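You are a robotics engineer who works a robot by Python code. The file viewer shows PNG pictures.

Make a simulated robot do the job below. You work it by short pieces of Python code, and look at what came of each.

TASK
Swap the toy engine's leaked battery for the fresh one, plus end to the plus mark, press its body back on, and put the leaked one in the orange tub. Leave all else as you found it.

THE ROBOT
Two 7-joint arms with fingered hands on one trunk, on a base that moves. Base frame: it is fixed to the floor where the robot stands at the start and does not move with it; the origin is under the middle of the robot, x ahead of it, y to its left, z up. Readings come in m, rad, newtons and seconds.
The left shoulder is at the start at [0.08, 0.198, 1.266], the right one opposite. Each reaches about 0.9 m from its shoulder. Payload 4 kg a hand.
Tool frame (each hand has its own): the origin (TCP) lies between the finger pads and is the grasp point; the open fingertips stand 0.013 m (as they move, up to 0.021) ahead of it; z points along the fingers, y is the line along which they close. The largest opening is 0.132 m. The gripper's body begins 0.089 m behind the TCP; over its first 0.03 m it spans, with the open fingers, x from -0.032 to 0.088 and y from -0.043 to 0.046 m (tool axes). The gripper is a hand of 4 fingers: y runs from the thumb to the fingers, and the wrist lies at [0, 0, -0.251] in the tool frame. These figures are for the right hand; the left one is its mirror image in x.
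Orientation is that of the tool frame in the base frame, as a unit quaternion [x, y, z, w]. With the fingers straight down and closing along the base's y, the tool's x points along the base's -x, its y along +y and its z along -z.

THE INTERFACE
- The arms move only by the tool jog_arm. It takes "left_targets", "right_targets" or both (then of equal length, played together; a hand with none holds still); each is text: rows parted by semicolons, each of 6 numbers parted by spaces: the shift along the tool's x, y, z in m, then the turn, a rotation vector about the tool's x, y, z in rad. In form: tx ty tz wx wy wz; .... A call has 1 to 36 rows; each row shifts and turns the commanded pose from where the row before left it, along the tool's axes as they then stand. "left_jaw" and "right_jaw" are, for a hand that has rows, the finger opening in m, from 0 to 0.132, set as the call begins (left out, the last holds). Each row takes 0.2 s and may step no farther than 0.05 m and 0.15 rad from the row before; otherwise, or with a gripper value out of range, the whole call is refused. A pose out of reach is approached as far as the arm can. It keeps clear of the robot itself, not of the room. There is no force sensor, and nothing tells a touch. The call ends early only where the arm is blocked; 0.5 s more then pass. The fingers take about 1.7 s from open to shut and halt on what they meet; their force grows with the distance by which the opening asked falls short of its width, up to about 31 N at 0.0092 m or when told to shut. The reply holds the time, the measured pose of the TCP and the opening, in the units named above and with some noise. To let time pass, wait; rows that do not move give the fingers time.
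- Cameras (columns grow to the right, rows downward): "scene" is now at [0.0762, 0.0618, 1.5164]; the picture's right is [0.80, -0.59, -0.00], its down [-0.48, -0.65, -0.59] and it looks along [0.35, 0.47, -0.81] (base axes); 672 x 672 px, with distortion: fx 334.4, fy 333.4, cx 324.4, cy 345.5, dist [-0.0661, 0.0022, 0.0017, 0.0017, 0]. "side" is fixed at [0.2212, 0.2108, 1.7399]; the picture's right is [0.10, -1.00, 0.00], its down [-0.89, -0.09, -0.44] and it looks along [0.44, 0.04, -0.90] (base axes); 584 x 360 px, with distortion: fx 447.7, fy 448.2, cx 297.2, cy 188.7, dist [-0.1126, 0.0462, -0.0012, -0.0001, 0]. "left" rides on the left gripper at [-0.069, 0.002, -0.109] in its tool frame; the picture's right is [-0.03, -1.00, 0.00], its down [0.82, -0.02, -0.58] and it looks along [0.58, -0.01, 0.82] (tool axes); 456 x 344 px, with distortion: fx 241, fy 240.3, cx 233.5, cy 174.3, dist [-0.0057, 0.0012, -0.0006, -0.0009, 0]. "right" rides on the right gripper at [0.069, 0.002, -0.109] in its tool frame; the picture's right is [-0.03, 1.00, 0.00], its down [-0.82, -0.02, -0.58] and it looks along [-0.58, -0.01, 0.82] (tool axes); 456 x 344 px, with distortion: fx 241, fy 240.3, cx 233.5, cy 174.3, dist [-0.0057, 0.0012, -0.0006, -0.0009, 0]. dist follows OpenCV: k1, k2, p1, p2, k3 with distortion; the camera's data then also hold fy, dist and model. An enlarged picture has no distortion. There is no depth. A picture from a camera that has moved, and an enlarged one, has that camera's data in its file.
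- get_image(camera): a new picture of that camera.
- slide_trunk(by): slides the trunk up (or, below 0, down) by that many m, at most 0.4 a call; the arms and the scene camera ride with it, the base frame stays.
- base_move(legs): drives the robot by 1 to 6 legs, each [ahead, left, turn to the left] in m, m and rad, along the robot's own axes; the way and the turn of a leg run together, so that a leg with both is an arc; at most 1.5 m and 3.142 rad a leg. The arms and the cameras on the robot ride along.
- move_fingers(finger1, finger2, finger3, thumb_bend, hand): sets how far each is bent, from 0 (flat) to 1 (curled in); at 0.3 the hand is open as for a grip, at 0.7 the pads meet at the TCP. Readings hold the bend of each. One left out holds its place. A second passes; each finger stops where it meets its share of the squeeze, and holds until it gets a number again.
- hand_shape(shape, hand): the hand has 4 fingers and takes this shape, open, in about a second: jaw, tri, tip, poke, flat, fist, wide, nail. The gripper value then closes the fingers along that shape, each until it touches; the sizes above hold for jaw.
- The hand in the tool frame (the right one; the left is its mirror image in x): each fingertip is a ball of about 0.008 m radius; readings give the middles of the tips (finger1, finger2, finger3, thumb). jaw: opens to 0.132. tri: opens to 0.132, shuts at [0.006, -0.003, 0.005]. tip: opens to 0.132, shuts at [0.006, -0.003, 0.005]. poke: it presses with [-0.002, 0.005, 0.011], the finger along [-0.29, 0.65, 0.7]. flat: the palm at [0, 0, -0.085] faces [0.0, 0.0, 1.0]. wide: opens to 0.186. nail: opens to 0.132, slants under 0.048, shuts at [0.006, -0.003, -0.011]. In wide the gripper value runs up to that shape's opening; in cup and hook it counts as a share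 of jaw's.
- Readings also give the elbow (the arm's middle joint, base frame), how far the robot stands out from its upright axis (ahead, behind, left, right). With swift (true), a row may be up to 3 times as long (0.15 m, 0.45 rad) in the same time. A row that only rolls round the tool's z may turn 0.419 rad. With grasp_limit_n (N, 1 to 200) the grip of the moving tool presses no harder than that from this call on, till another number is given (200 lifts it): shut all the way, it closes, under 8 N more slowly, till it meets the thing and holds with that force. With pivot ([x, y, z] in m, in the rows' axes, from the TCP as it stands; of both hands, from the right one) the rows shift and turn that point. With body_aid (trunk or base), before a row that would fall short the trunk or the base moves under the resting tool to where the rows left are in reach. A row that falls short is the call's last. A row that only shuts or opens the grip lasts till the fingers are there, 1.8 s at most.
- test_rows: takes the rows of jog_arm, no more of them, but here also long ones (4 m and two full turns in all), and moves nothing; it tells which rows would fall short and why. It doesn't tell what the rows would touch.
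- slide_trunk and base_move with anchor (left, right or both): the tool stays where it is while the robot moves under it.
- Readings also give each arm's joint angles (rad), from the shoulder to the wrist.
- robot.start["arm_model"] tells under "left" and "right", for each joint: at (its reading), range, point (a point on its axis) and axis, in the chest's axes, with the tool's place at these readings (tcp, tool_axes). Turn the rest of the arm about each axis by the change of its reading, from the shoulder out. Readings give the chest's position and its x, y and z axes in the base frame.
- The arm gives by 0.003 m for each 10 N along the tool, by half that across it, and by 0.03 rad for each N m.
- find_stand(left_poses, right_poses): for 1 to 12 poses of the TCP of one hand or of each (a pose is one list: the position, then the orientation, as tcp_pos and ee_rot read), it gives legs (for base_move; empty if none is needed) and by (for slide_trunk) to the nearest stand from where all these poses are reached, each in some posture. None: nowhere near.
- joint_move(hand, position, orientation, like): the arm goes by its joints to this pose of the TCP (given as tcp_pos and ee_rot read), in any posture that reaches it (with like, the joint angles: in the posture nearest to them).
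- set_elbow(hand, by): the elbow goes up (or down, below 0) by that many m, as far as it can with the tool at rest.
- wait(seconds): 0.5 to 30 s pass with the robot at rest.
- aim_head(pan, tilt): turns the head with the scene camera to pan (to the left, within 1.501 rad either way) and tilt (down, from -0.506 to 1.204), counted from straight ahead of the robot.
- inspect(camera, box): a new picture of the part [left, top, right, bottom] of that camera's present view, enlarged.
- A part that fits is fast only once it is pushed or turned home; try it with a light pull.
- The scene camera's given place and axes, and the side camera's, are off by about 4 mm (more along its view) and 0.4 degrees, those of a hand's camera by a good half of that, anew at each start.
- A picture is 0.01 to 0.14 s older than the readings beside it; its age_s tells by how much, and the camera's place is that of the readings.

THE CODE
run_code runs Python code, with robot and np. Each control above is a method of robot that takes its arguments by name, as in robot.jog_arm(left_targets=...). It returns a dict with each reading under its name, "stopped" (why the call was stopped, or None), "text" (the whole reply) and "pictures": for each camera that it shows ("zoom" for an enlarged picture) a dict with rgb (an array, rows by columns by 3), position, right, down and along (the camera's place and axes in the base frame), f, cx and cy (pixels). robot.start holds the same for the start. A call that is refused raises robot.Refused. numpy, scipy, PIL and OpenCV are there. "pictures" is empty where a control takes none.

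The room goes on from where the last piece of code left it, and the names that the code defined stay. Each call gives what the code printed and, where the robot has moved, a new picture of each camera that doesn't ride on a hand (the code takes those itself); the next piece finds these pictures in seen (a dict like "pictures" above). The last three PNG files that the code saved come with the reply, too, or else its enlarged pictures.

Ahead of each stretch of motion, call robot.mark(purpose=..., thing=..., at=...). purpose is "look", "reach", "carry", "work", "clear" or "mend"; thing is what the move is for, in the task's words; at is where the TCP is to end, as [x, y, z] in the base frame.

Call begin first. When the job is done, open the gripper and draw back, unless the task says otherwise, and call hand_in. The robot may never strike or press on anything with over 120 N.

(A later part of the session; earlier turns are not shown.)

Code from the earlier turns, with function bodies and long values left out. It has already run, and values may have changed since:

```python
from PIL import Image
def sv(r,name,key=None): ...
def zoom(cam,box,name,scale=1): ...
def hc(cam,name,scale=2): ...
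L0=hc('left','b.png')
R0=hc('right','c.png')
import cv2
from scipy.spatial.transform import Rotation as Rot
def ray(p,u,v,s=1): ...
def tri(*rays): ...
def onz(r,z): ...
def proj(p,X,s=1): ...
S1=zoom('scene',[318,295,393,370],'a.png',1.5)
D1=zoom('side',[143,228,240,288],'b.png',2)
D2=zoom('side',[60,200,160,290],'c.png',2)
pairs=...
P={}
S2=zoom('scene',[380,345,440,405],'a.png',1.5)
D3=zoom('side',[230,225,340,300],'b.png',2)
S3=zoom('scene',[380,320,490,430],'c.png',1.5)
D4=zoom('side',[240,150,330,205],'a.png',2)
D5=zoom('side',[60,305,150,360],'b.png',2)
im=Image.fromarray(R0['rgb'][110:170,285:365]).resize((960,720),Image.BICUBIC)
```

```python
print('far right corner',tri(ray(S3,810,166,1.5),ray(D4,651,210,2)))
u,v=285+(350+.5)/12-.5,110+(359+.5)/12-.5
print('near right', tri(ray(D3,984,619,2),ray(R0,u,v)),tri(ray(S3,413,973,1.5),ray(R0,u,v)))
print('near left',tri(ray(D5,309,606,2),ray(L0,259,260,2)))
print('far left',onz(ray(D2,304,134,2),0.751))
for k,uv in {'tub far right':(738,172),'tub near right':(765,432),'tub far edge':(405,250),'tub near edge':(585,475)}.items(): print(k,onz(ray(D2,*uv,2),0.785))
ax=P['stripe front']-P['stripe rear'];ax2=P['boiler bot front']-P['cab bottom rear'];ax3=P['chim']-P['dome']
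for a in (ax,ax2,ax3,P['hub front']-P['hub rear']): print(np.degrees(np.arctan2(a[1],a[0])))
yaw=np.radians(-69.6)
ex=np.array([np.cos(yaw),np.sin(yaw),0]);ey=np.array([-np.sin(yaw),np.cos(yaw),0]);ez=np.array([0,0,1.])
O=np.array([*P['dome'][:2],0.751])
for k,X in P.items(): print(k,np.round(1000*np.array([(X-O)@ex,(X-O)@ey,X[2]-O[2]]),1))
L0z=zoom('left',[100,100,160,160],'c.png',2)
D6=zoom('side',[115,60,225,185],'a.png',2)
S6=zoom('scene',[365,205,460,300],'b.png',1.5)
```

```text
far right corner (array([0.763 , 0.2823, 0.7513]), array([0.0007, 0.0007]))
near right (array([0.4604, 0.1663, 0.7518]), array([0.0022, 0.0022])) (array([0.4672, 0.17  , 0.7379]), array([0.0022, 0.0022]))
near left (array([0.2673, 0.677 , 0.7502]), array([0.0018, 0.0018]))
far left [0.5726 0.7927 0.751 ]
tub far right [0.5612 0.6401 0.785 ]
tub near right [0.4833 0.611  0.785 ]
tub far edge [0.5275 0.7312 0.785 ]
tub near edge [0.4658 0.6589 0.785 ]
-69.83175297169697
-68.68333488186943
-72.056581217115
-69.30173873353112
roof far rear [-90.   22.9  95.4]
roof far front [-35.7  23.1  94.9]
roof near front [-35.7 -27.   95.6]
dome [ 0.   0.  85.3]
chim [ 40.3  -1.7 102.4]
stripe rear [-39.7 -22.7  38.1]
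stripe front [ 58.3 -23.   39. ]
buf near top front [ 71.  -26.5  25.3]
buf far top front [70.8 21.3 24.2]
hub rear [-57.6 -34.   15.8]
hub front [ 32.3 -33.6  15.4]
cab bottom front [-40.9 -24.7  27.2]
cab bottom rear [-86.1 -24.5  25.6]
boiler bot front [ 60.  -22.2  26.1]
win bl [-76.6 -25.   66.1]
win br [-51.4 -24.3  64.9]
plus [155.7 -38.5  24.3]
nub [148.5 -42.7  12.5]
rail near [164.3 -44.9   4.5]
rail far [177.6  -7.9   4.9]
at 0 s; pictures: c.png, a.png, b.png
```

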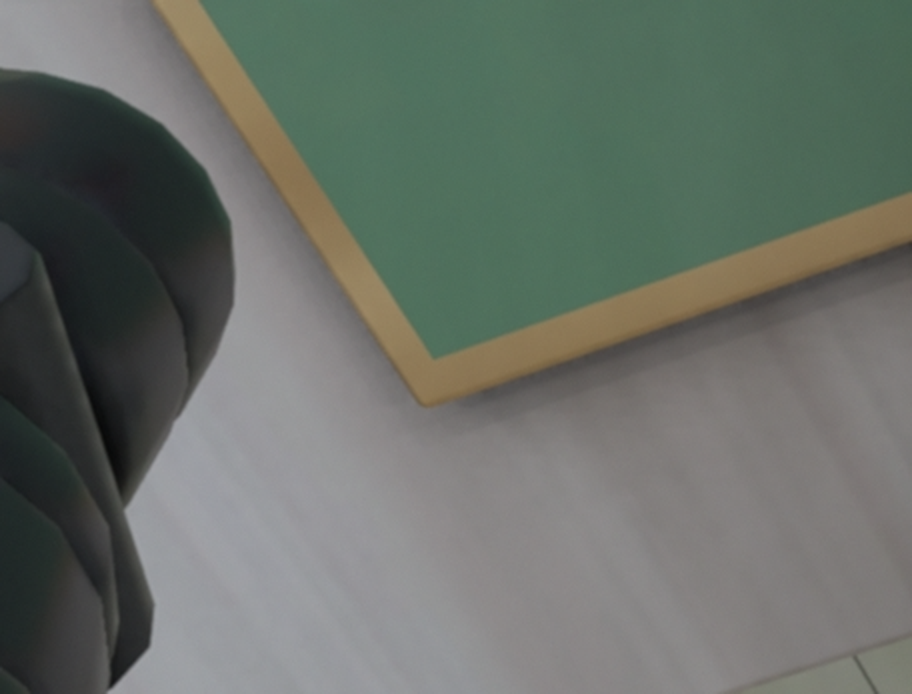

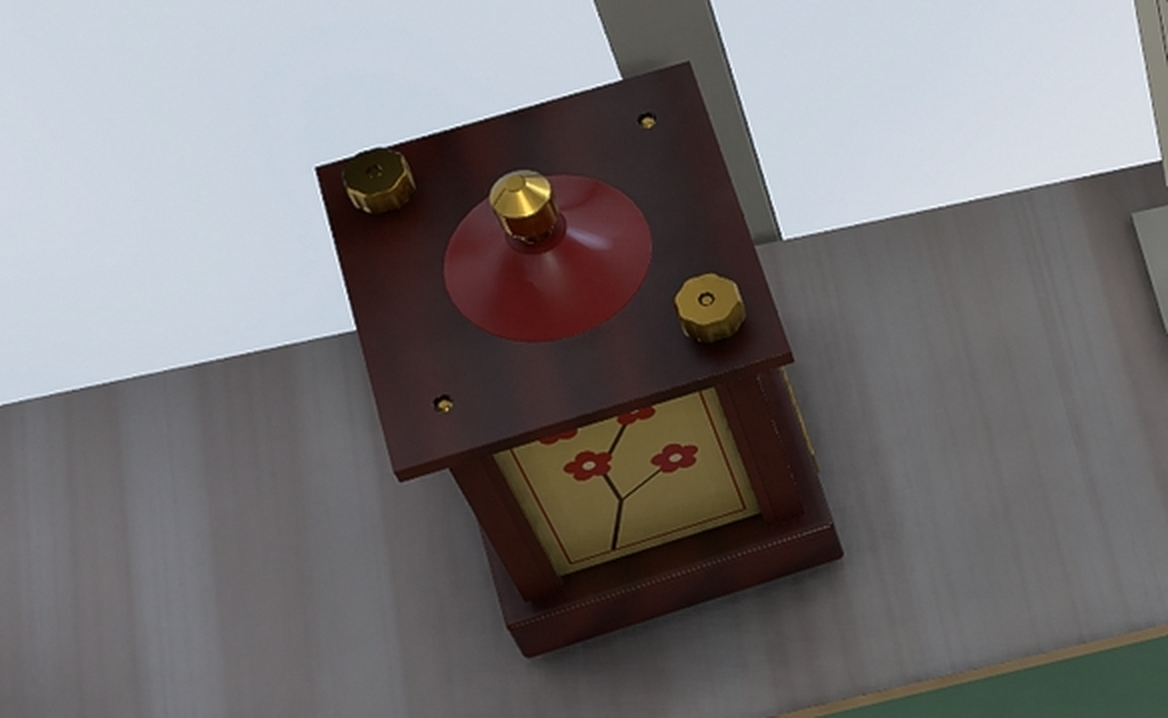

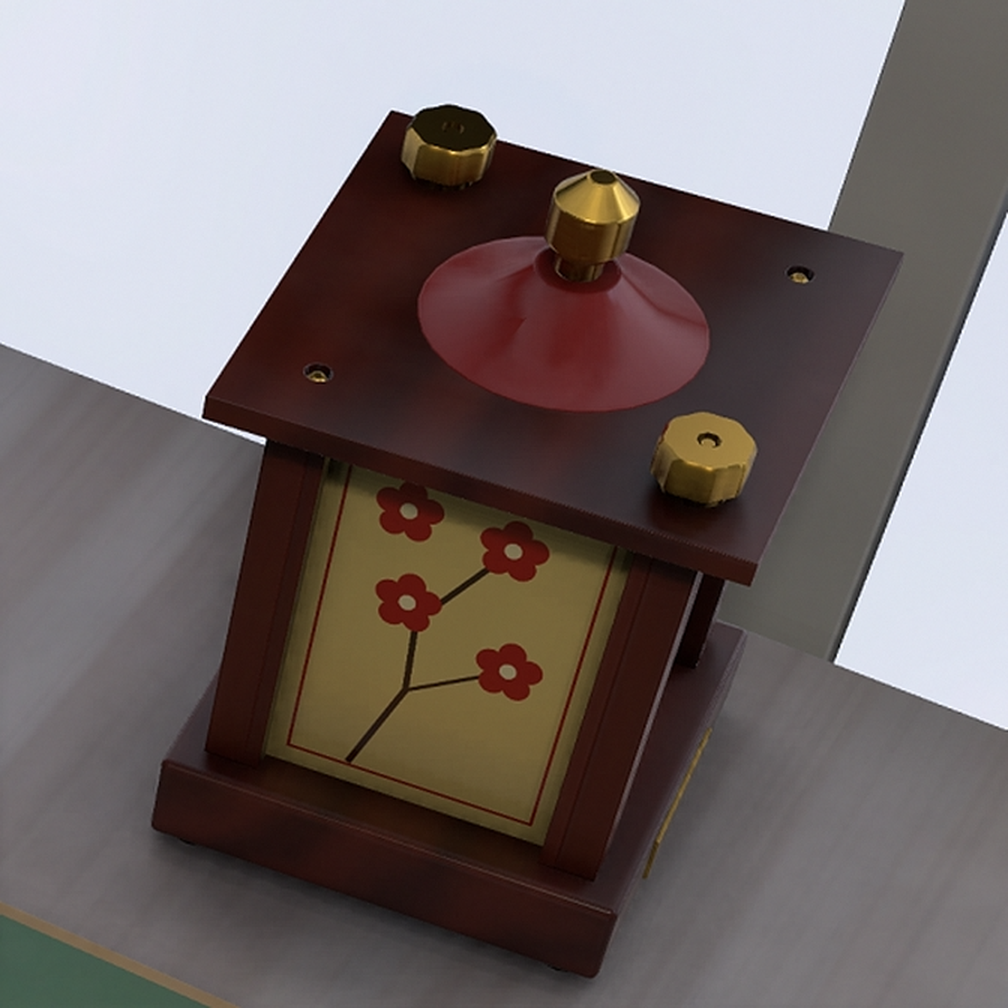

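```python
for k,(a,b) in {'lan nl':((205,396),(394,472)),'lan nr':((754,566),(793,352)),'lan fr':((903,253),(690,62)),'lan top':((602,177),(513,182)),'lan base nr':((598,972),(843,556))}.items():
    X,e=tri(ray(S6,*a,1.5),ray(D6,*b,2));print(k,X,e,np.round(1000*np.array([(X-O)@ex,(X-O)@ey,X[2]-O[2]]),1))
a=zoom('scene',[410,340,590,520],'a.png',1.5)
b=zoom('scene',[255,165,425,335],'b.png',1.5)
c=zoom('side',[330,235,500,360],'c.png',2)
```

```text
lan nl [0.7003 0.6134 0.9164] [0.001 0.001] [-72.  248.1 165.4]
lan nr [0.7707 0.4714 0.9154] [0.0012 0.0012] [ 85.6 264.6 164.4]
lan fr [0.9098 0.541  0.9175] [0.0008 0.0008] [ 68.9 419.3 166.5]
lan top [0.8073 0.5787 0.9623] [0.0005 0.0005] [ -2.1 336.3 211.3]
lan base nr [0.7709 0.478  0.755 ] [0.0004 0.0004] [ 79.5 267.    4. ]
at 0 s; pictures: a.png, b.png, c.png
```

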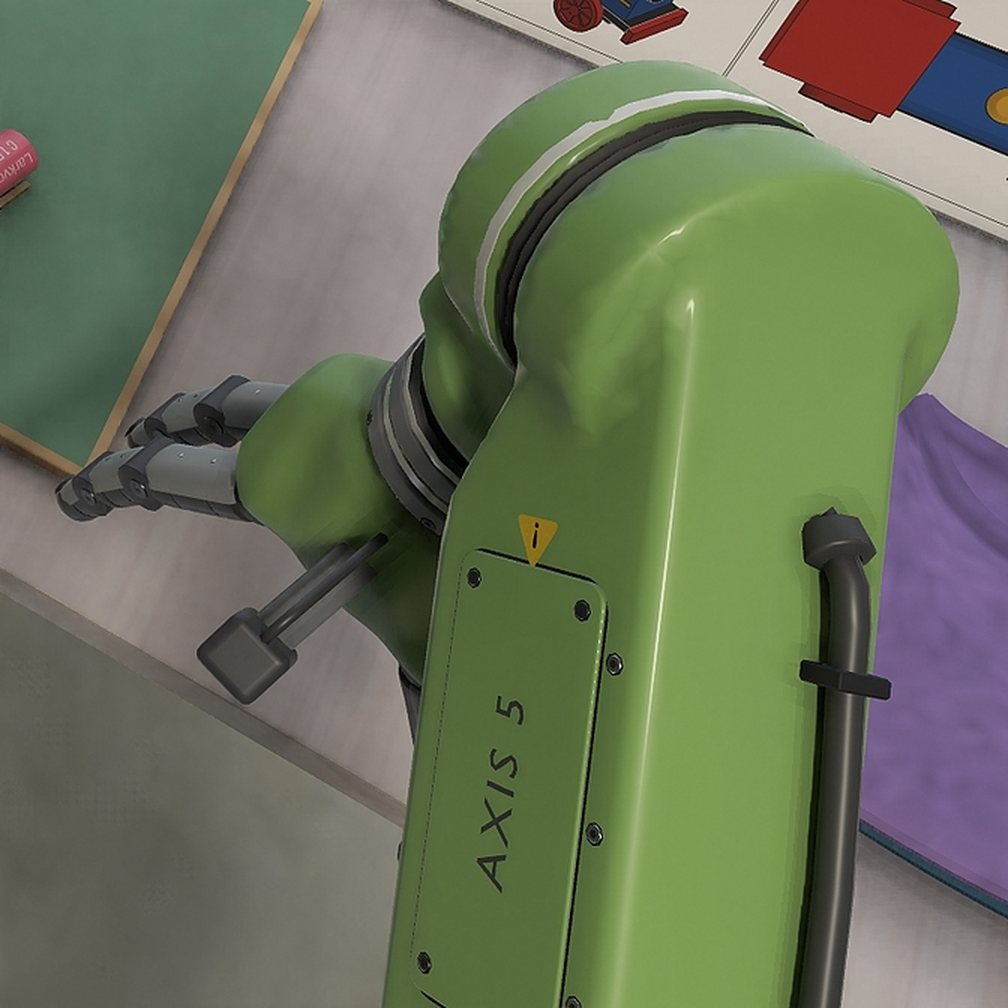

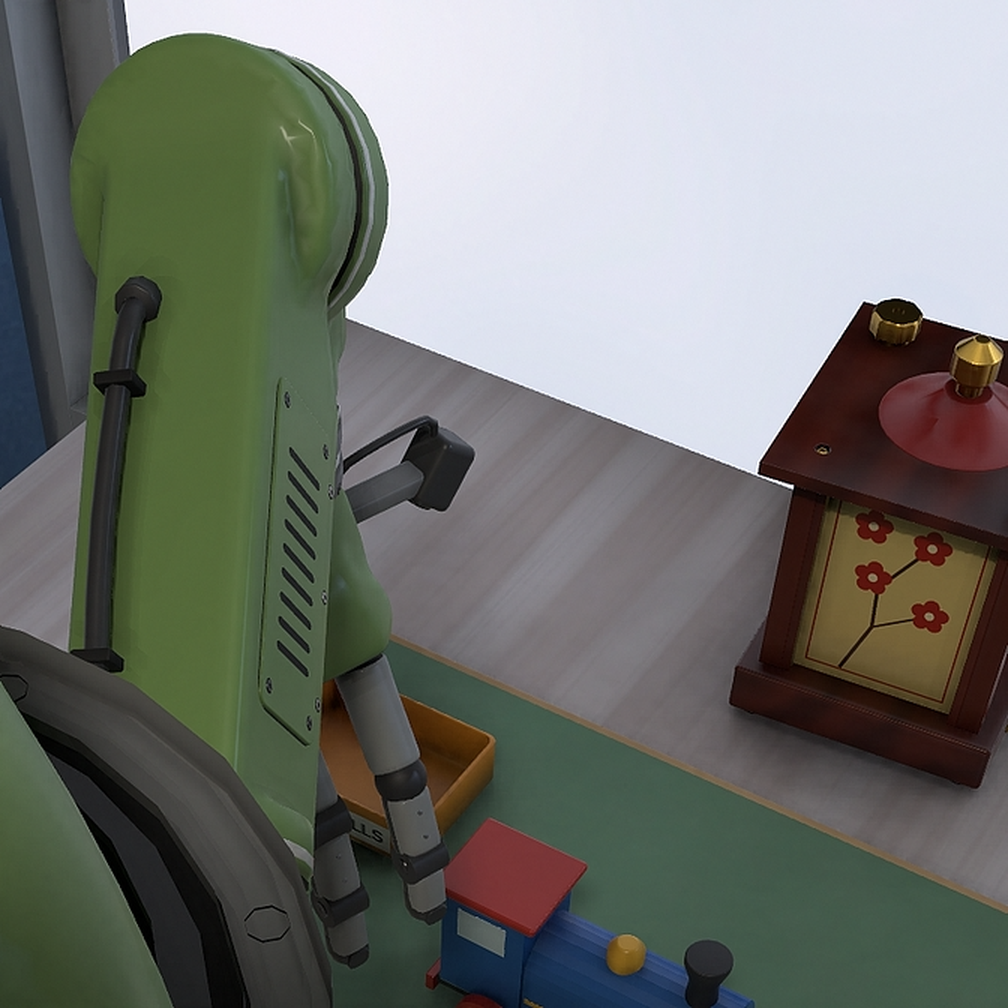

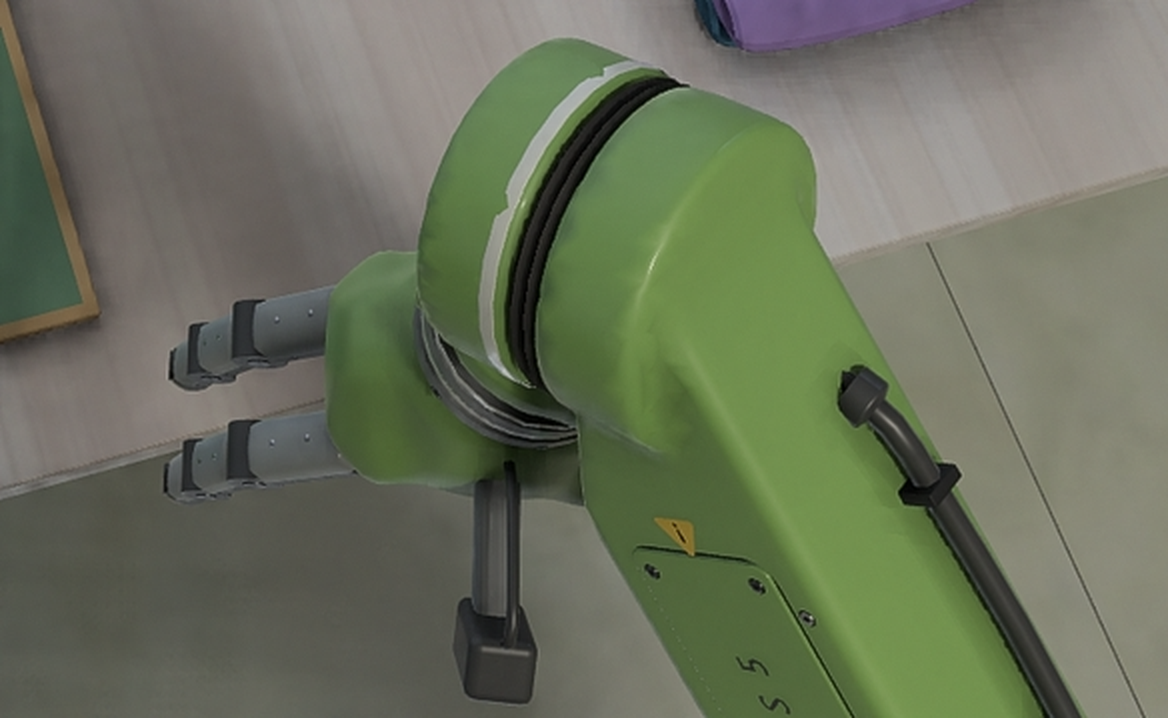

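```python
from scipy.optimize import least_squares
def E(x,y,z): return O+x*ex+y*ey+z*ez
def RR(th,exx=None):   # right hand, wrist leaning to engine front, camera to the front
    e=ex if exx is None else exx
    t=np.radians(th); z=-np.sin(t)*e-np.cos(t)*ez; x=np.cos(t)*e-np.sin(t)*ez
    return np.stack([x,np.cross(z,x),z],1)
def RL(ph,exx=None):   # left hand, wrist leaning to engine rear, camera to the front
    e=ex if exx is None else exx
    t=np.radians(ph); z=np.sin(t)*e-np.cos(t)*ez; x=-(np.cos(t)*e+np.sin(t)*ez)
    return np.stack([x,np.cross(z,x),z],1)
def pose(p,R): return [float(v) for v in p]+[float(v) for v in Rot.from_matrix(R).as_quat()]
Rdown=np.diag([-1.,1,-1])
LP=[(E(-.005,-.002,.05),RL(20)),(E(-.02,-.002,.14),RL(20)),(E(-.16,-.07,.025),RL(20)),(E(-.2,.085,.03),RL(10)),(E(-.2,.085,.10),RL(10))]
RP=[(E(.055,-.002,.025),RR(26)),(E(.1,-.002,.12),RR(26)),(np.array([.53,.305,.77]),Rdown),(np.array([.53,.305,.86]),Rdown),(E(-.013,-.002,.04),RR(0)),(E(-.013,-.002,.10),RR(0))]
r=robot.find_stand(left_poses=[pose(*a) for a in LP],right_poses=[pose(*a) for a in RP]);print(r['text'])
AM=robot.start['arm_model']
def fk(h,q):
    m=AM[h];R=np.eye(3);t=np.zeros(3);pts=[]
    for i in range(7):
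        a=np.array(m['axis'][i]);a=a/np.linalg.norm(a);p=np.array(m['point'][i])
        pts.append(R@p+t)
        Ri=Rot.from_rotvec(a*(q[i]-m['at'][i])).as_matrix()
        t=R@(p-Ri@p)+t;R=R@Ri
    return R@np.array(m['tcp'])+t,R@np.array(m['tool_axes']).T,np.array(pts)
def ik(h,p,R,stand,q0=None):
    bx,by,bh,cz=stand;Rb=Rot.from_euler('z',bh).as_matrix()
    pc=Rb.T@(p-np.array([bx,by,cz]));Rc=Rb.T@R
    rg=np.array(AM[h]['range']);q0=np.array(AM[h]['at']) if q0 is None else q0
    q0=np.clip(q0,rg[:,0]+1e-3,rg[:,1]-1e-3);mid=rg.mean(1)
    def f(q):
        a,b,_=fk(h,q);return np.r_[(a-pc)*100,Rot.from_matrix(b@Rc.T).as_rotvec()*30,0.05*(q-mid)/(rg[:,1]-rg[:,0])]
    s=least_squares(f,q0,bounds=(rg[:,0],rg[:,1]));return s.x,np.linalg.norm(s.fun[:6])
for stand in [(0,0,0,1.266),(0,0,0,1.15),(0.0,0.22,0,1.266),(-0.0,0.25,0.35,1.266),(0.0,0.25,0.35,1.2),(0,0,0.6,1.2)]:
    print(stand)
    for h,PP in (('left',LP),('right',RP)):
        for p,R in PP:
            q,e=ik(h,p,R,stand);print('  ',h,np.round(q,2),round(e,2))
```

```text
legs: [[0.15, 0.225, 0.0], [0.0, 0.0, 0.262]]
by: 0.0
(0, 0, 0, 1.266)
   left [0.74 0.4  0.39 0.96 2.58 2.38 1.94] 0.0
   left [0.77 0.4  0.59 0.96 2.21 2.86 1.59] 0.0
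   left [1.06 0.52 0.3  0.79 2.56 2.33 1.62] 0.0
   left [ 0.9   1.21 -0.21  0.33  2.82  1.59  2.09] 4.51
   left [ 0.9   1.32 -0.21  0.33  2.74  1.77  2.03] 2.88
   right [-0.91  1.05 -0.21  0.71  2.86  1.47  0.15] 11.01
   right [-0.81  1.13 -0.21  0.78  2.86  1.76 -0.07] 6.49
   right [-0.84  1.2  -0.21  0.33  2.73  1.43  2.  ] 5.81
   right [-0.84  1.34 -0.21  0.33  2.65  1.65  1.91] 3.72
   right [-1.02  1.26 -0.21  0.33  2.77  1.32  0.3 ] 13.47
   right [-1.02  1.34 -0.21  0.33  2.73  1.44  0.25] 12.17
(0, 0, 0, 1.15)
   left [0.74 0.31 0.85 0.8  2.21 2.86 1.62] 0.0
   left [0.77 0.38 1.3  0.26 2.21 2.86 1.59] 0.0
   left [1.06 0.41 0.75 0.68 2.14 2.86 1.25] 0.0
   left [ 0.91  1.38 -0.21  0.33  2.69  1.88  1.99] 2.12
   left [ 0.91  1.49 -0.21  0.33  2.6   2.06  1.91] 1.42
   right [-0.87  1.19 -0.21  0.73  2.86  1.71  0.02] 7.22
   right [-0.78  1.32 -0.21  0.71  2.86  1.93 -0.14] 3.48
   right [-0.84  1.37 -0.21  0.33  2.62  1.71  1.89] 3.29
   right [-0.84  1.51 -0.21  0.33  2.52  1.92  1.79] 2.42
   right [-1.02  1.41 -0.21  0.33  2.69  1.55  0.21] 11.31
   right [-1.02  1.49 -0.21  0.33  2.64  1.66  0.17] 10.77
(0.0, 0.22, 0, 1.266)
   left [ 0.32 -0.05  0.54  1.43  2.59  2.41  2.38] 0.0
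   left [ 0.36 -0.15  0.92  1.31  2.24  2.86  2.03] 0.0
   left [ 0.76 -0.19  0.54  1.51  2.4   2.63  1.77] 0.0
   left [0.63 0.37 0.39 0.98 2.51 2.24 2.1 ] 0.0
   left [0.63 0.38 0.45 1.11 2.26 2.61 1.86] 0.0
   right [-0.57  0.75 -0.21  1.16  2.86  1.97 -0.4 ] 2.93
   right [-0.46  0.51  0.41  0.92  2.82  2.22 -0.57] 0.0
   right [-0.56  0.49  0.33  0.84  2.46  2.04  1.45] 0.0
   right [-0.56  0.49  0.43  0.99  2.19  2.46  1.18] 0.0
   right [-0.83  1.21 -0.21  0.33  2.67  1.59  0.01] 0.06
   right [-0.83  0.94  0.16  0.53  2.49  1.99 -0.18] 0.0
(-0.0, 0.25, 0.35, 1.266)
   left [-0.17  0.16  0.48  1.2   2.71  2.21  2.62] 0.0
   left [-0.14  0.22  0.52  1.36  2.36  2.72  2.3 ] 0.0
   left [ 0.2  -0.09  0.53  1.41  2.57  2.44  2.12] 0.0
   left [0.14 0.55 0.3  0.8  2.62 2.06 2.33] 0.0
   left [0.14 0.54 0.37 0.93 2.43 2.38 2.16] 0.0
   right [-0.13  0.31  0.13  1.36  2.86  2.13 -0.52] 0.0
   right [-0.04  0.15  0.59  1.27  2.61  2.55 -0.79] 0.0
   right [-0.16  0.09  0.49  1.23  2.3   2.3   1.23] 0.0
   right [-0.16  0.1   0.64  1.32  1.84  2.86  0.78] 0.0
   right [-0.49  0.37  0.43  0.96  2.36  2.2  -0.3 ] 0.0
   right [-0.49  0.38  0.5   1.04  2.17  2.48 -0.49] 0.0
(0.0, 0.25, 0.35, 1.2)
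   left [-0.17  0.2   0.52  1.31  2.5   2.53  2.46] 0.0
   left [-0.14  0.1   1.02  1.03  2.24  2.86  2.19] 0.0
   left [ 0.2  -0.1   0.67  1.46  2.24  2.86  1.83] 0.0
   left [0.14 0.54 0.37 0.92 2.44 2.36 2.18] 0.0
   left [0.14 0.59 0.41 1.01 2.15 2.75 1.9 ] 0.0
   right [-0.13  0.15  0.54  1.23  2.75  2.32 -0.58] 0.0
   right [-0.04  0.13  0.81  1.2   2.36  2.86 -1.  ] 0.0
   right [-0.16  0.11  0.56  1.33  2.    2.69  0.94] 0.0
   right [-0.16 -0.07  1.23  0.89  1.84  2.86  0.78] 0.0
   right [-0.49  0.38  0.51  1.04  2.15  2.51 -0.52] 0.0
   right [-0.49  0.39  0.66  1.01  1.86  2.84 -0.8 ] 0.0
(0, 0, 0.6, 1.2)
   left [-0.01  0.94  0.14  0.54  2.76  2.11  2.22] 0.0
   left [0.01 0.97 0.23 0.65 2.54 2.48 2.03] 0.0
   left [0.27 0.91 0.13 0.54 2.68 2.18 1.89] 0.0
   left [ 0.16  1.33 -0.21  0.33  2.83  1.59  2.25] 8.73
   left [ 0.16  1.42 -0.21  0.33  2.76  1.75  2.2 ] 7.67
   right [-0.27  0.84 -0.21  1.18  2.86  1.94 -0.07] 1.6
   right [-0.18  0.56  0.46  0.98  2.76  2.24 -0.24] 0.0
   right [-0.28  0.57  0.35  0.87  2.33  2.26  1.63] 0.0
   right [-0.28  0.62  0.42  0.97  1.98  2.71  1.29] 0.0
   right [-0.49  1.33 -0.21  0.33  2.64  1.66  0.23] 3.02
   right [-0.49  1.42 -0.21  0.33  2.58  1.81  0.17] 2.13
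at 0 s; pictures: scene, side
```

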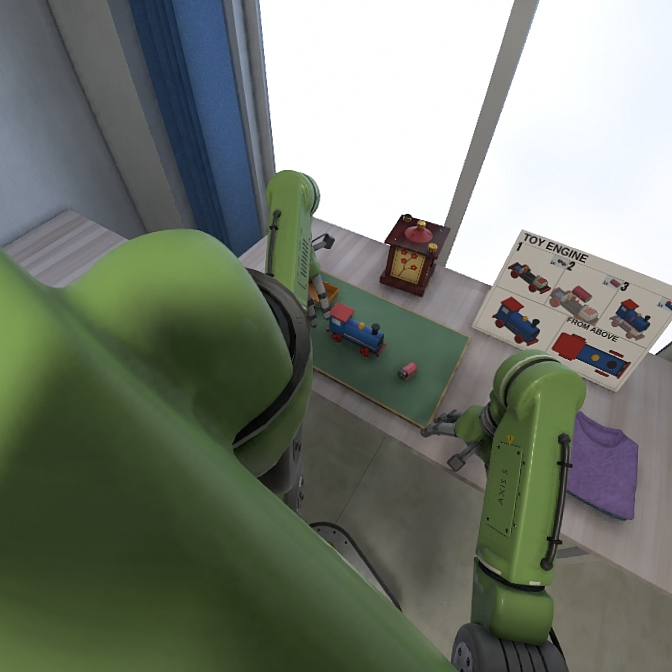

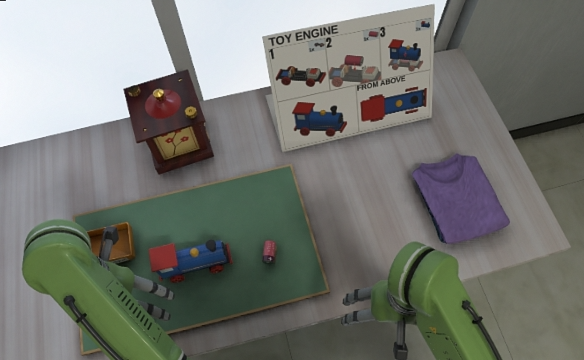

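```python
SC=robot.start['pictures']['scene'];SD=robot.start['pictures']['side']
for uv in [(290,425),(345,495),(330,610),(245,430),(545,600),(660,580),(590,305),(880,200),(640,375),(840,165)]:
    print(uv,[np.round(onz(ray(L0,*uv,2),z),2) for z in (0,0.25,0.6)])
for uv in [(68,209),(130,240),(0,247),(230,255)]:
    print(uv,[np.round(onz(ray(SC,*uv),z),2) for z in (0.6,0.745)])
print('table edge',[np.round(onz(ray(SD,*uv),0.745),3) for uv in [(570,249),(470,276),(200,345)]])
print('leg',onz(ray(R0,293,220,2),0))
a=zoom('left',[0,0,456,344],'a.png',2)
```

```text
(290, 425) [array([-0.64,  1.05,  0.  ]), array([-0.39,  0.92,  0.25]), array([-0.05,  0.76,  0.6 ])]
(345, 495) [array([-0.98,  0.92,  0.  ]), array([-0.65,  0.83,  0.25]), array([-0.19,  0.7 ,  0.6 ])]
(330, 610) [array([-1.78,  1.08,  0.  ]), array([-1.27,  0.95,  0.25]), array([-0.55,  0.77,  0.6 ])]
(245, 430) [array([-0.67,  1.19,  0.  ]), array([-0.41,  1.03,  0.25]), array([-0.06,  0.82,  0.6 ])]
(545, 600) [array([-1.68,  0.14,  0.  ]), array([-1.19,  0.23,  0.25]), array([-0.5 ,  0.36,  0.6 ])]
(660, 580) [array([-1.51, -0.32,  0.  ]), array([-1.06, -0.12,  0.25]), array([-0.43,  0.16,  0.6 ])]
(590, 305) [array([-0.19,  0.2 ,  0.  ]), array([-0.05,  0.28,  0.25]), array([0.15, 0.38, 0.6 ])]
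(880, 200) [array([ 0.09, -0.41,  0.  ]), array([ 0.17, -0.19,  0.25]), array([0.28, 0.12, 0.6 ])]
(640, 375) [array([-0.42,  0.02,  0.  ]), array([-0.22,  0.14,  0.25]), array([0.05, 0.3 , 0.6 ])]
(840, 165) [array([ 0.16, -0.28,  0.  ]), array([ 0.22, -0.09,  0.25]), array([0.31, 0.17, 0.6 ])]
(68, 209) [array([-0.09,  2.13,  0.6 ]), array([-0.06,  1.8 ,  0.74])]
(130, 240) [array([0.11, 1.62, 0.6 ]), array([0.1 , 1.37, 0.74])]
(0, 247) [array([-0.44,  2.01,  0.6 ]), array([-0.36,  1.7 ,  0.74])]
(230, 255) [array([0.43, 1.23, 0.6 ]), array([0.38, 1.04, 0.74])]
table edge [array([ 0.607, -0.412,  0.745]), array([ 0.521, -0.16 ,  0.745]), array([0.313, 0.43 , 0.745])]
leg [ 0.6869 -0.3341  0.    ]
at 0 s; pictures: a.png
```

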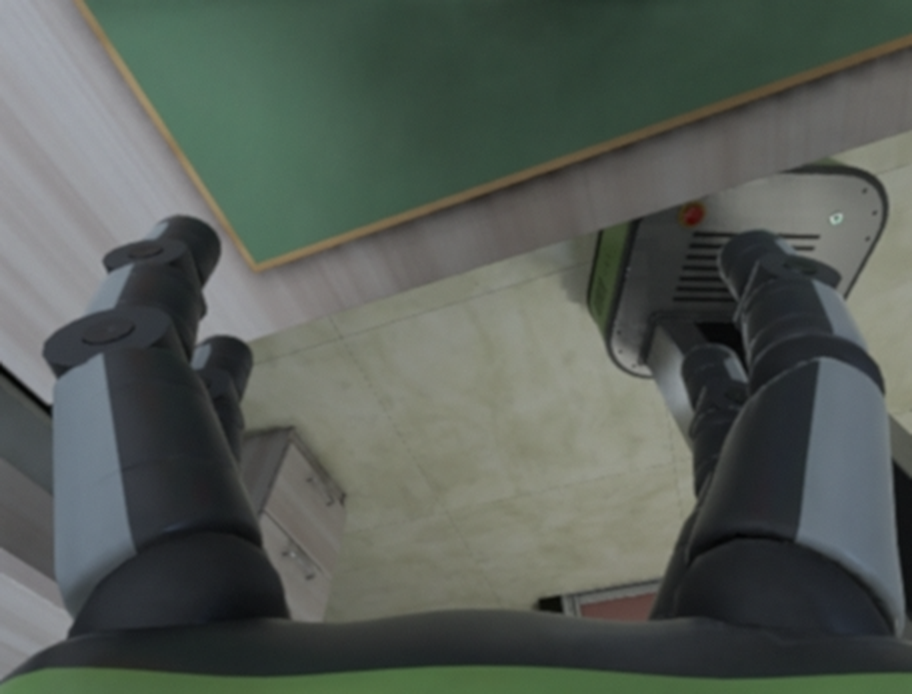

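```python
for stand in [(0.05,0.24,0.35,1.266),(0.06,0.22,0.35,1.266),(0.05,0.27,0.35,1.266),(0.07,0.24,0.35,1.266)]:
    print(stand)
    for h,PP in (('left',LP+[(np.array([.354,.528,.958]),Rdown)]),('right',RP+[(np.array([.383,.063,.929]),Rdown)])):
        for p,R in PP:
            q,e=ik(h,p,R,stand);print('  ',h,np.round(q,2),round(e,2))
```

```text
(0.05, 0.24, 0.35, 1.266)
   left [-0.12 -0.01  0.53  1.38  2.64  2.33  2.52] 0.0
   left [-0.09 -0.02  0.74  1.41  2.24  2.86  2.14] 0.0
   left [ 0.29 -0.21  0.55  1.53  2.48  2.55  1.95] 0.0
   left [0.2  0.36 0.39 0.99 2.53 2.22 2.19] 0.0
   left [0.2  0.37 0.45 1.11 2.28 2.58 1.97] 0.0
   left [-0.   -0.88  1.66  1.33  1.87  2.86  3.  ] 4.11
   right [-0.21  0.09  0.33  1.4   2.86  2.12 -0.43] 0.0
   right [-0.1  -0.    0.64  1.43  2.58  2.59 -0.74] 0.0
   right [-0.24 -0.04  0.53  1.37  2.25  2.38  1.26] 0.0
   right [-0.24 -0.12  0.86  1.32  1.84  2.86  0.86] 0.0
   right [-0.58  0.27  0.48  1.07  2.32  2.28 -0.26] 0.0
   right [-0.58  0.27  0.56  1.13  2.09  2.58 -0.48] 0.0
   right [ 0.44 -1.15  1.29  1.97  1.84  2.86  0.19] 2.42
(0.06, 0.22, 0.35, 1.266)
   left [-0.07 -0.02  0.53  1.4   2.62  2.37  2.44] 0.0
   left [-0.03 -0.08  0.83  1.36  2.24  2.86  2.08] 0.0
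   left [ 0.36 -0.19  0.54  1.52  2.44  2.59  1.86] 0.0
   left [0.25 0.37 0.39 0.98 2.52 2.22 2.14] 0.0
   left [0.25 0.38 0.44 1.1  2.27 2.59 1.92] 0.0
   left [ 0.03 -0.9   1.66  1.35  1.86  2.86  3.  ] 2.99
   right [-0.26  0.17  0.18  1.49  2.86  2.11 -0.37] 0.0
   right [-0.16  0.    0.63  1.43  2.61  2.54 -0.65] 0.0
   right [-0.29 -0.03  0.53  1.36  2.25  2.37  1.32] 0.0
   right [-0.29 -0.1   0.84  1.32  1.84  2.86  0.92] 0.0
   right [-0.62  0.31  0.46  1.02  2.34  2.25 -0.2 ] 0.0
   right [-0.62  0.32  0.53  1.09  2.12  2.54 -0.41] 0.0
   right [ 0.33 -1.15  1.21  2.05  1.84  2.86  0.29] 2.68
(0.05, 0.27, 0.35, 1.266)
   left [-0.2  -0.03  0.53  1.41  2.66  2.3   2.61] 0.0
   left [-0.16 -0.01  0.68  1.49  2.24  2.86  2.21] 0.0
   left [ 0.22 -0.27  0.56  1.59  2.52  2.51  2.05] 0.0
   left [0.15 0.29 0.42 1.06 2.51 2.25 2.22] 0.0
   left [0.15 0.32 0.47 1.18 2.24 2.63 1.98] 0.0
   left [-0.04 -0.93  1.66  1.38  1.89  2.86  3.  ] 5.85
   right [-0.15 -0.05  0.54  1.32  2.86  2.13 -0.51] 0.0
   right [-0.04 -0.05  0.66  1.46  2.51  2.68 -0.87] 0.0
   right [-0.17 -0.1   0.55  1.43  2.23  2.4   1.18] 0.0
   right [-0.17 -0.2   0.93  1.34  1.84  2.86  0.8 ] 0.0
   right [-0.54  0.17  0.52  1.16  2.27  2.34 -0.34] 0.0
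   right [-0.54  0.17  0.61  1.21  2.02  2.67 -0.59] 0.0
   right [ 0.59 -1.15  1.33  1.93  1.84  2.86  0.03] 2.28
(0.07, 0.24, 0.35, 1.266)
   left [-0.11 -0.08  0.54  1.45  2.62  2.37  2.49] 0.0
   left [-0.07 -0.14  0.86  1.41  2.24  2.86  2.13] 0.0
   left [ 0.33 -0.26  0.55  1.59  2.45  2.59  1.89] 0.0
   left [0.22 0.29 0.42 1.07 2.49 2.28 2.13] 0.0
   left [0.22 0.31 0.47 1.19 2.21 2.67 1.88] 0.0
   left [ 0.01 -0.99  1.66  1.44  1.87  2.86  3.  ] 3.74
   right [-0.24  0.01  0.39  1.43  2.86  2.11 -0.4 ] 0.0
   right [-0.13 -0.06  0.65  1.49  2.57  2.6  -0.73] 0.0
   right [-0.27 -0.1   0.55  1.43  2.23  2.4   1.27] 0.0
   right [-0.27 -0.21  0.93  1.34  1.84  2.86  0.89] 0.0
   right [-0.61  0.22  0.5   1.11  2.29  2.31 -0.25] 0.0
   right [-0.61  0.23  0.58  1.18  2.06  2.63 -0.48] 0.0
   right [ 0.45 -1.15  1.15  2.13  1.84  2.86  0.17] 2.84
at 0 s; pictures: none, as the robot has not moved
```

```python
ph=0.35;V=np.array([[np.sin(ph),-(1-np.cos(ph))],[1-np.cos(ph),np.sin(ph)]])/ph
al=np.linalg.solve(V,[0.05,0.26]);print(al)
robot.mark(purpose='reach',thing='toy engine',at=[0.39,0.45,0.93])
r=robot.base_move(legs=[[float(al[0]),float(al[1]),ph]]);print(r['stopped'])
robot.mark(purpose='look',thing='toy engine',at=[0.39,0.45,0.93])
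r=robot.aim_head(pan=0.1,tilt=1.05);print(r['text']);ST=r
```

```text
[0.095  0.2486]
None
clock: 4.2
left_tcp_pos: [0.2022, 0.878, 0.9587]
left_ee_rot: [-0.175, 0.985, -0.001, 0.0]
left_finger_gap: 0.1318
left_shape: jaw
left_bend: [0.3, 0.3, 0.3, 0.3]
left_fingertips: [[-0.0175, 0.0748, 0.005], [0.018, 0.0741, 0.0049], [0.0181, -0.0743, 0.0052], [-0.0181, -0.0744, 0.0049]]
left_joint angles: [0.88, -0.182, 1.539, 0.702, 1.845, 2.862, 2.536]
left_elbow: [0.1051, 0.607, 1.1005]
right_tcp_pos: [0.3885, 0.4504, 0.9272]
right_ee_rot: [-0.175, 0.985, -0.001, -0.001]
right_finger_gap: 0.132
right_shape: jaw
right_bend: [0.3, 0.3, 0.3, 0.3]
right_fingertips: [[0.0176, 0.0739, 0.0056], [-0.018, 0.0739, 0.0053], [-0.0182, -0.0734, 0.0047], [0.0182, -0.0744, 0.0047]]
right_joint angles: [-0.71, -0.337, 1.473, 0.925, 1.845, 2.862, 0.984]
right_elbow: [0.2489, 0.1985, 1.0703]
trunk travel left (down, up): [-0.675, 0.165]
robot x, y, heading: [0.0512, 0.258, 0.349]
stands out: [0.449, 0.275, 0.611, 0.314]
chest position: [0.051, 0.2611, 1.266]
chest axes: [[0.9389, 0.3443, -0.0015], [-0.3443, 0.9389, -0.0014], [0.0009, 0.0018, 1.0]]
head pan, tilt: [0.099, 1.049]
at 4 s; pictures: scene, side
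```

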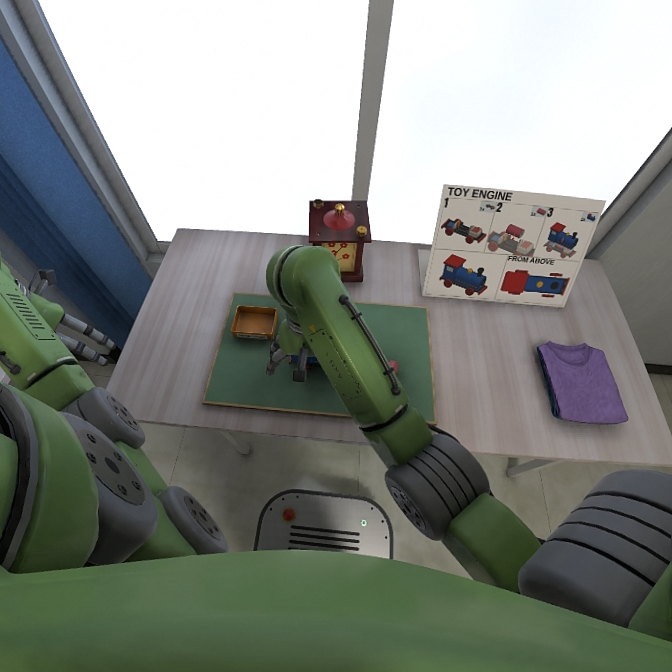

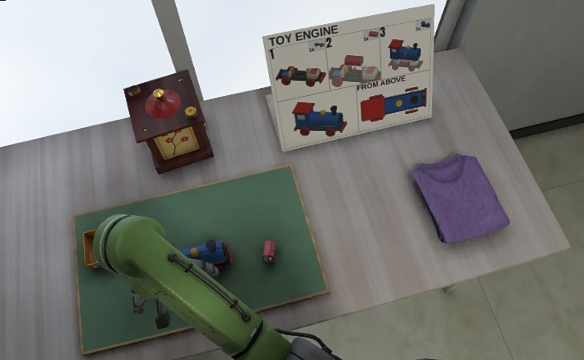

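```python
R1=hc('right','a.png')
uv=proj(R1,[P[k] for k in P]);print(uv.min(0),uv.max(0))
R1z=zoom('right',[130,110,330,260],'b.png',2.4)
T1=zoom('scene',[222,290,292,360],'c.png',1.4)
```

```text
[ 84.6929 131.2262] [293.8843 217.3731]
at 4 s; pictures: a.png, b.png, c.png
```

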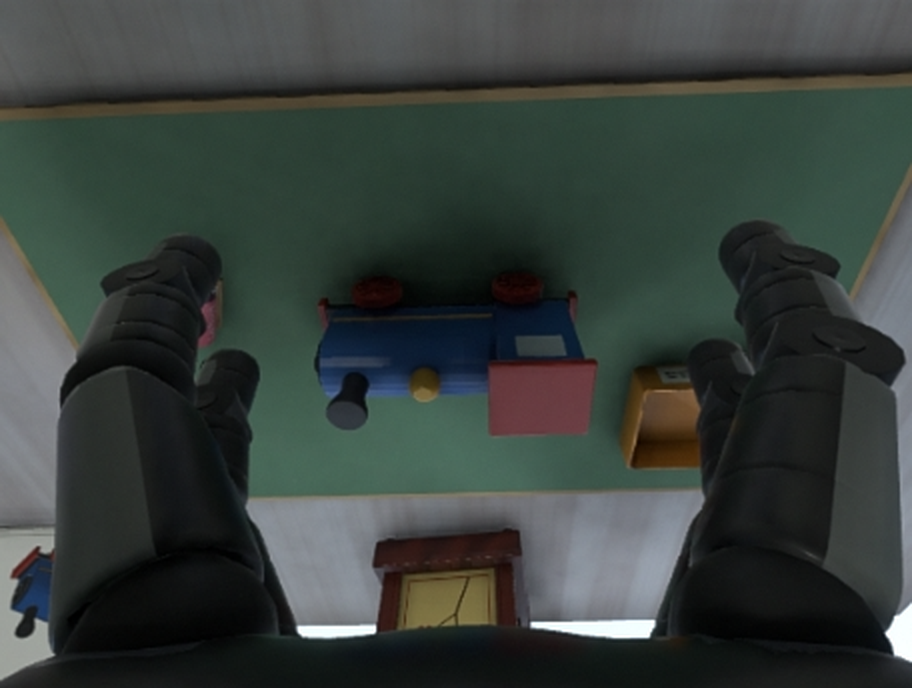

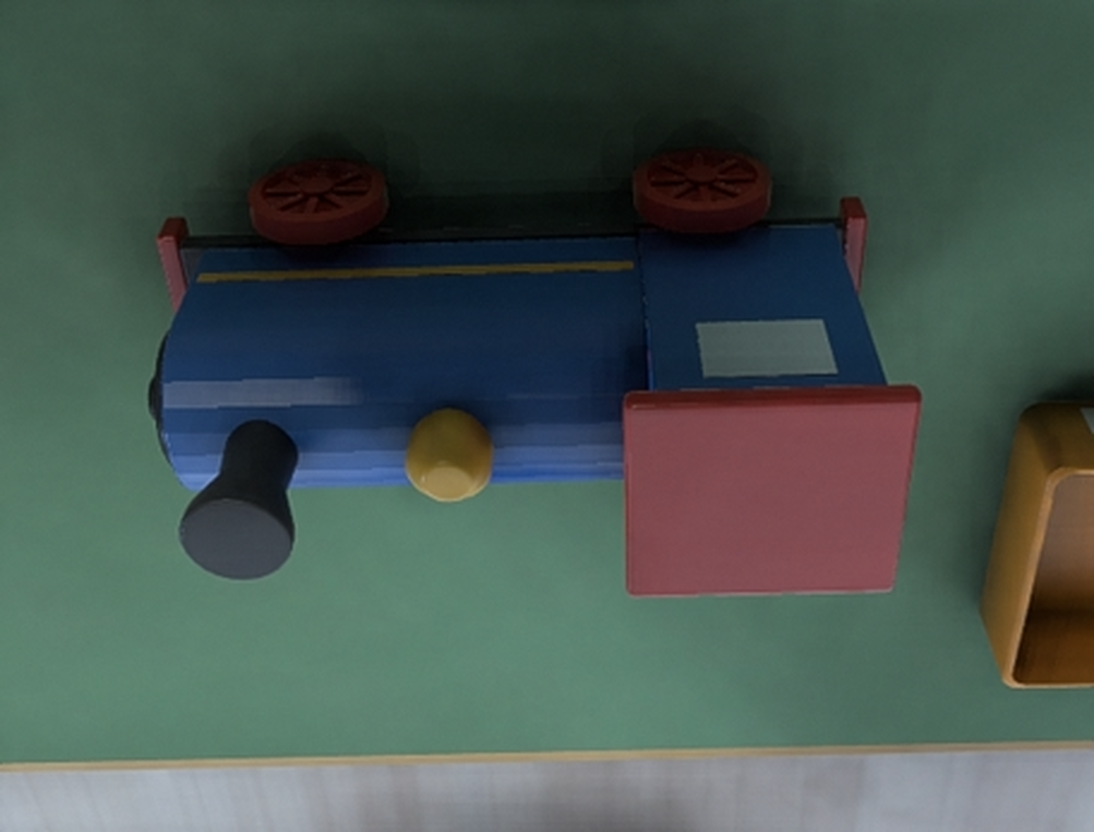

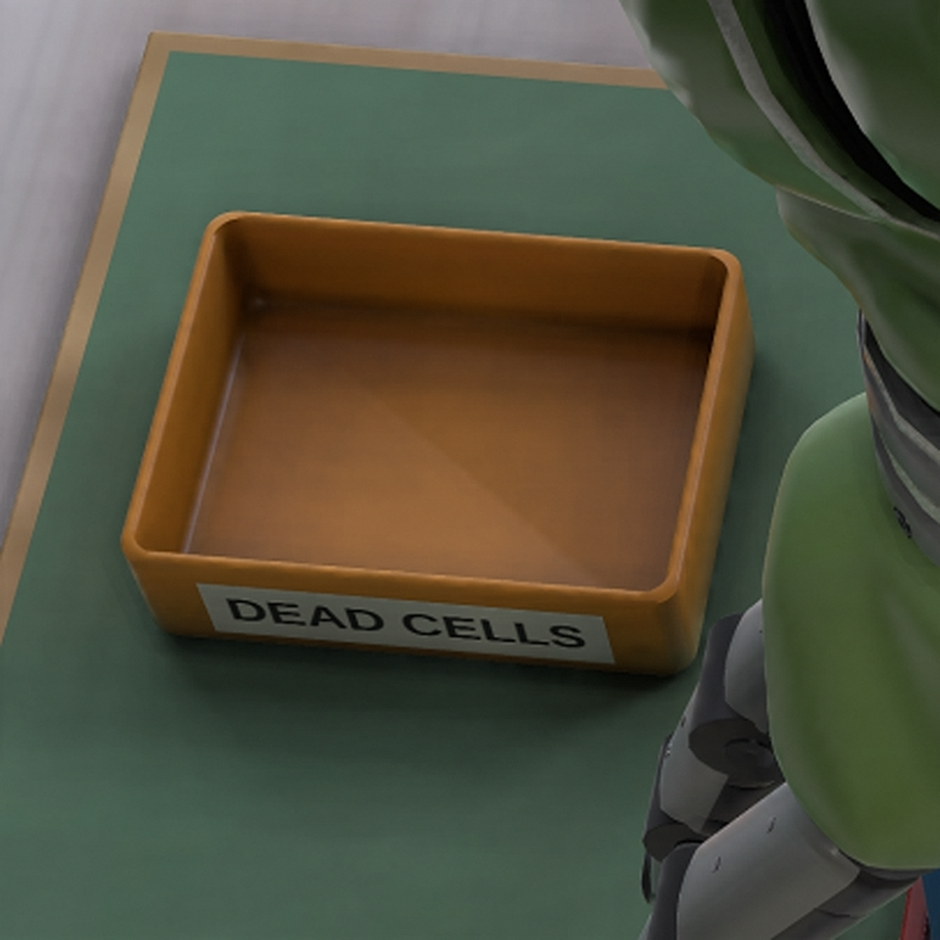

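```python
def toE(X): return np.round(1000*np.array([(X-O)@ex,(X-O)@ey,X[2]-O[2]]),1)
obsR1={'roof far rear':(893,591),'roof far front':(627,595),'roof near front':(624,402),'dome':(448,479),'chim':(237,539),'stripe rear':(633,265),'stripe front':(198,278),'hub rear':(702,177),'hub front':(317,186),'win bl':(823,320),'win br':(696,323)}
for k,uv in obsR1.items():
    a,b=pairs[k];X,e=tri(ray(S1,*a,1.5),ray(D1,*b,2),ray(R1z,*uv,2.4));print(k,toE(P[k]),toE(X),e*1000,toE(onz(ray(R1z,*uv,2.4),P[k][2])))
print('tub',[toE(onz(ray(T1,*uv,1.4),0.785)) for uv in [(213,208),(742,251),(673,606),(118,555)]])
print(tri(ray(T1,734,253,1.4),ray(D2,735,174,2)),tri(ray(T1,668,597,1.4),ray(D2,762,428,2)))
print('mat far left',toE(onz(ray(T1,169,51,1.4),.751)),toE(onz(ray(D2,304,134,2),.751)))
def cur(h,r=None):
    r=r or ST
    return np.array(r[h+'_tcp_pos']),Rot.from_quat(r[h+'_ee_rot']).as_matrix()
CMD={h:cur(h) for h in ('left','right')}
from scipy.spatial.transform import Slerp
def rows(start,poses):
    p,R=start;out=[]
    for p2,R2 in poses:
        out.append(np.r_[R.T@(p2-p),Rot.from_matrix(R.T@R2).as_rotvec()]);p,R=p2,R2
    return '; '.join(' '.join('%.5f'%v for v in o) for o in out)
def interp(start,way,n=None,dl=0.04,da=0.12):
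    # smooth path (Bezier through control points 'way' positions), slerp orientation to last
    p0,R0_=start;ctrl=[p0]+[w for w in way[0]];R1_=way[1]
    ts=np.linspace(0,1,400);pts=np.array(ctrl)[None].repeat(400,0)
    while pts.shape[1]>1: pts=pts[:,:-1]*(1-ts)[:,None,None]+pts[:,1:]*ts[:,None,None]
    pts=pts[:,0];s=np.r_[0,np.cumsum(np.linalg.norm(np.diff(pts,axis=0),axis=1))]
    ang=Rot.from_matrix(R0_.T@R1_).magnitude()
    if n is None: n=max(1,int(np.ceil(max(s[-1]/dl,ang/da))))
    u=np.linspace(0,1,n+1)[1:]
    sl=Slerp([0,1],Rot.from_matrix([R0_,R1_]))
    return [(np.array([np.interp(t*s[-1],s,pts[:,j]) for j in range(3)]) if s[-1]>1e-9 else p0,sl(t).as_matrix()) for t in u]
print([toE(CMD[h][0]) for h in CMD])
```

```text
roof far rear [-90.   22.9  95.4] [-89.5  22.4  96.3] [0.7582 0.4164 0.383 ] [-89.4  23.4  95.4]
roof far front [-35.7  23.1  94.9] [-35.6  22.8  95.4] [0.8736 0.8334 0.122 ] [-35.6  23.5  94.9]
roof near front [-35.7 -27.   95.6] [-35.3 -27.5  96.7] [1.13   0.9129 0.2452] [-35.2 -26.4  95.6]
dome [ 0.   0.  85.3] [-0.1  0.3 84.8] [0.8026 0.8724 0.0786] [-0.3 -0.2 85.3]
chim [ 40.3  -1.7 102.4] [ 39.6  -0.2 100.5] [0.4842 1.1831 0.9376] [ 38.4  -1.1 102.4]
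stripe rear [-39.7 -22.7  38.1] [-39.1 -23.2  40.5] [1.3012 0.4693 1.1558] [-39.1 -20.4  38.1]
stripe front [ 58.3 -23.   39. ] [ 57.7 -21.3  37.3] [0.6987 1.2854 1.7151] [ 56.8 -20.4  39. ]
hub rear [-57.6 -34.   15.8] [-56.  -35.   20.6] [2.446  0.2479 2.437 ] [-55.8 -29.9  15.8]
hub front [ 32.3 -33.6  15.4] [ 32.4 -33.   16.7] [1.5159 0.9073 2.0687] [ 32.8 -30.   15.4]
win bl [-76.6 -25.   66.1] [-75.9 -25.7  68.2] [1.2816 0.5845 0.7607] [-76.1 -23.4  66.1]
win br [-51.4 -24.3  64.9] [-50.7 -25.   67.1] [1.0762 0.4078 0.7616] [-50.8 -22.7  64.9]
tub [array([-258.2,  129.5,   34. ]), array([-149.9,  129.2,   34. ]), array([-149.3,   45.1,   34. ]), array([-257.9,   46.3,   34. ])]
(array([0.5608, 0.6439, 0.7841]), array([0.0025, 0.0025])) (array([0.4848, 0.6151, 0.7838]), array([0.0022, 0.0022]))
mat far left [-290.4  194.2    0. ] [-284.5  190.9    0. ]
[array([-493.6, -126.5,  207.7]), array([ -27.9, -101. ,  176.2])]
at 4 s; pictures: none, as the robot has not moved
```

```python
def move(paths,test=False,**kw):
    global ST
    n=max(len(v) for v in paths.values());args={}
    for h,v in paths.items():
        v=list(v)+[v[-1]]*(n-len(v));args[h+'_targets']=rows(CMD[h],v)
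    if test: return robot.test_rows(**args)
    r=robot.jog_arm(**args,**kw);ST=r
    for h,v in paths.items(): CMD[h]=v[-1]
    if r['stopped']: print('STOPPED',r['stopped'],r['text'])
    rep(r);return r
def rep(r):
    for h in ('left','right'):
        p,R=cur(h,r);print(h,toE(p),'cmd',toE(CMD[h][0]),'rot err',np.round(np.degrees(Rot.from_matrix(R@CMD[h][1].T).as_rotvec())@np.stack([ex,ey,ez],1),2),'gap',r[h+'_finger_gap'],'q',r[h+'_joint angles'])
    print('t',r['clock'],'chest',r['chest position'])
TH=26;PH=20
Rhold=E(.055,-.002,.025);Lgr=E(-.005,-.002,.050)
Rpre=Rhold-0.09*RR(TH)[:,2];Lpre=Lgr-0.09*RL(PH)[:,2]
pl=interp(CMD['left'],([E(-.2,-.03,.22),Lpre-0.05*RL(PH)[:,2],Lpre],RL(PH)),n=17)
pr=interp(CMD['right'],([E(.08,-.08,.18),Rpre-0.06*RR(TH)[:,2],Rpre],RR(TH)),n=15)
print(move({'left':pl,'right':pr},test=True)['text'])
print(move({'left':pl+[(Lgr,RL(PH))],'right':pr+[pr[-1]]*2+[(Rhold,RR(TH))]},test=True)['text'])
```

```text
left hand would fall short: row 3, 4 (row 3: joint 3, 6 at its end (1 is at the shoulder); short by 0.029 m and 0.087 rad; another posture of the arm reaches the last pose; with body_aid the robot looks for a place from which the rows are in reach)
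left fingertips at the last pose, as now bent (base frame): [[0.553, 0.499, 0.888], [0.541, 0.531, 0.875], [0.402, 0.479, 0.875], [0.414, 0.447, 0.888]]
right fingertips at the last pose, as now bent (base frame): [[0.459, 0.331, 0.846], [0.448, 0.361, 0.862], [0.587, 0.412, 0.862], [0.598, 0.382, 0.847]]
left hand would fall short: row 3, 4, 5, 6, 7, 8, 9, 10 (row 3: joint 3, 6 at its end (1 is at the shoulder); short by 0.029 m and 0.087 rad; the last pose is in reach with the trunk moved by -0.1 m; with body_aid the robot looks for a place from which the rows are in reach)
left fingertips at the last pose, as now bent (base frame): [[0.564, 0.47, 0.803], [0.552, 0.502, 0.791], [0.413, 0.45, 0.791], [0.425, 0.419, 0.803]]
right fingertips at the last pose, as now bent (base frame): [[0.446, 0.368, 0.766], [0.434, 0.398, 0.781], [0.573, 0.45, 0.782], [0.584, 0.419, 0.766]]
at 4 s; pictures: scene, side
```

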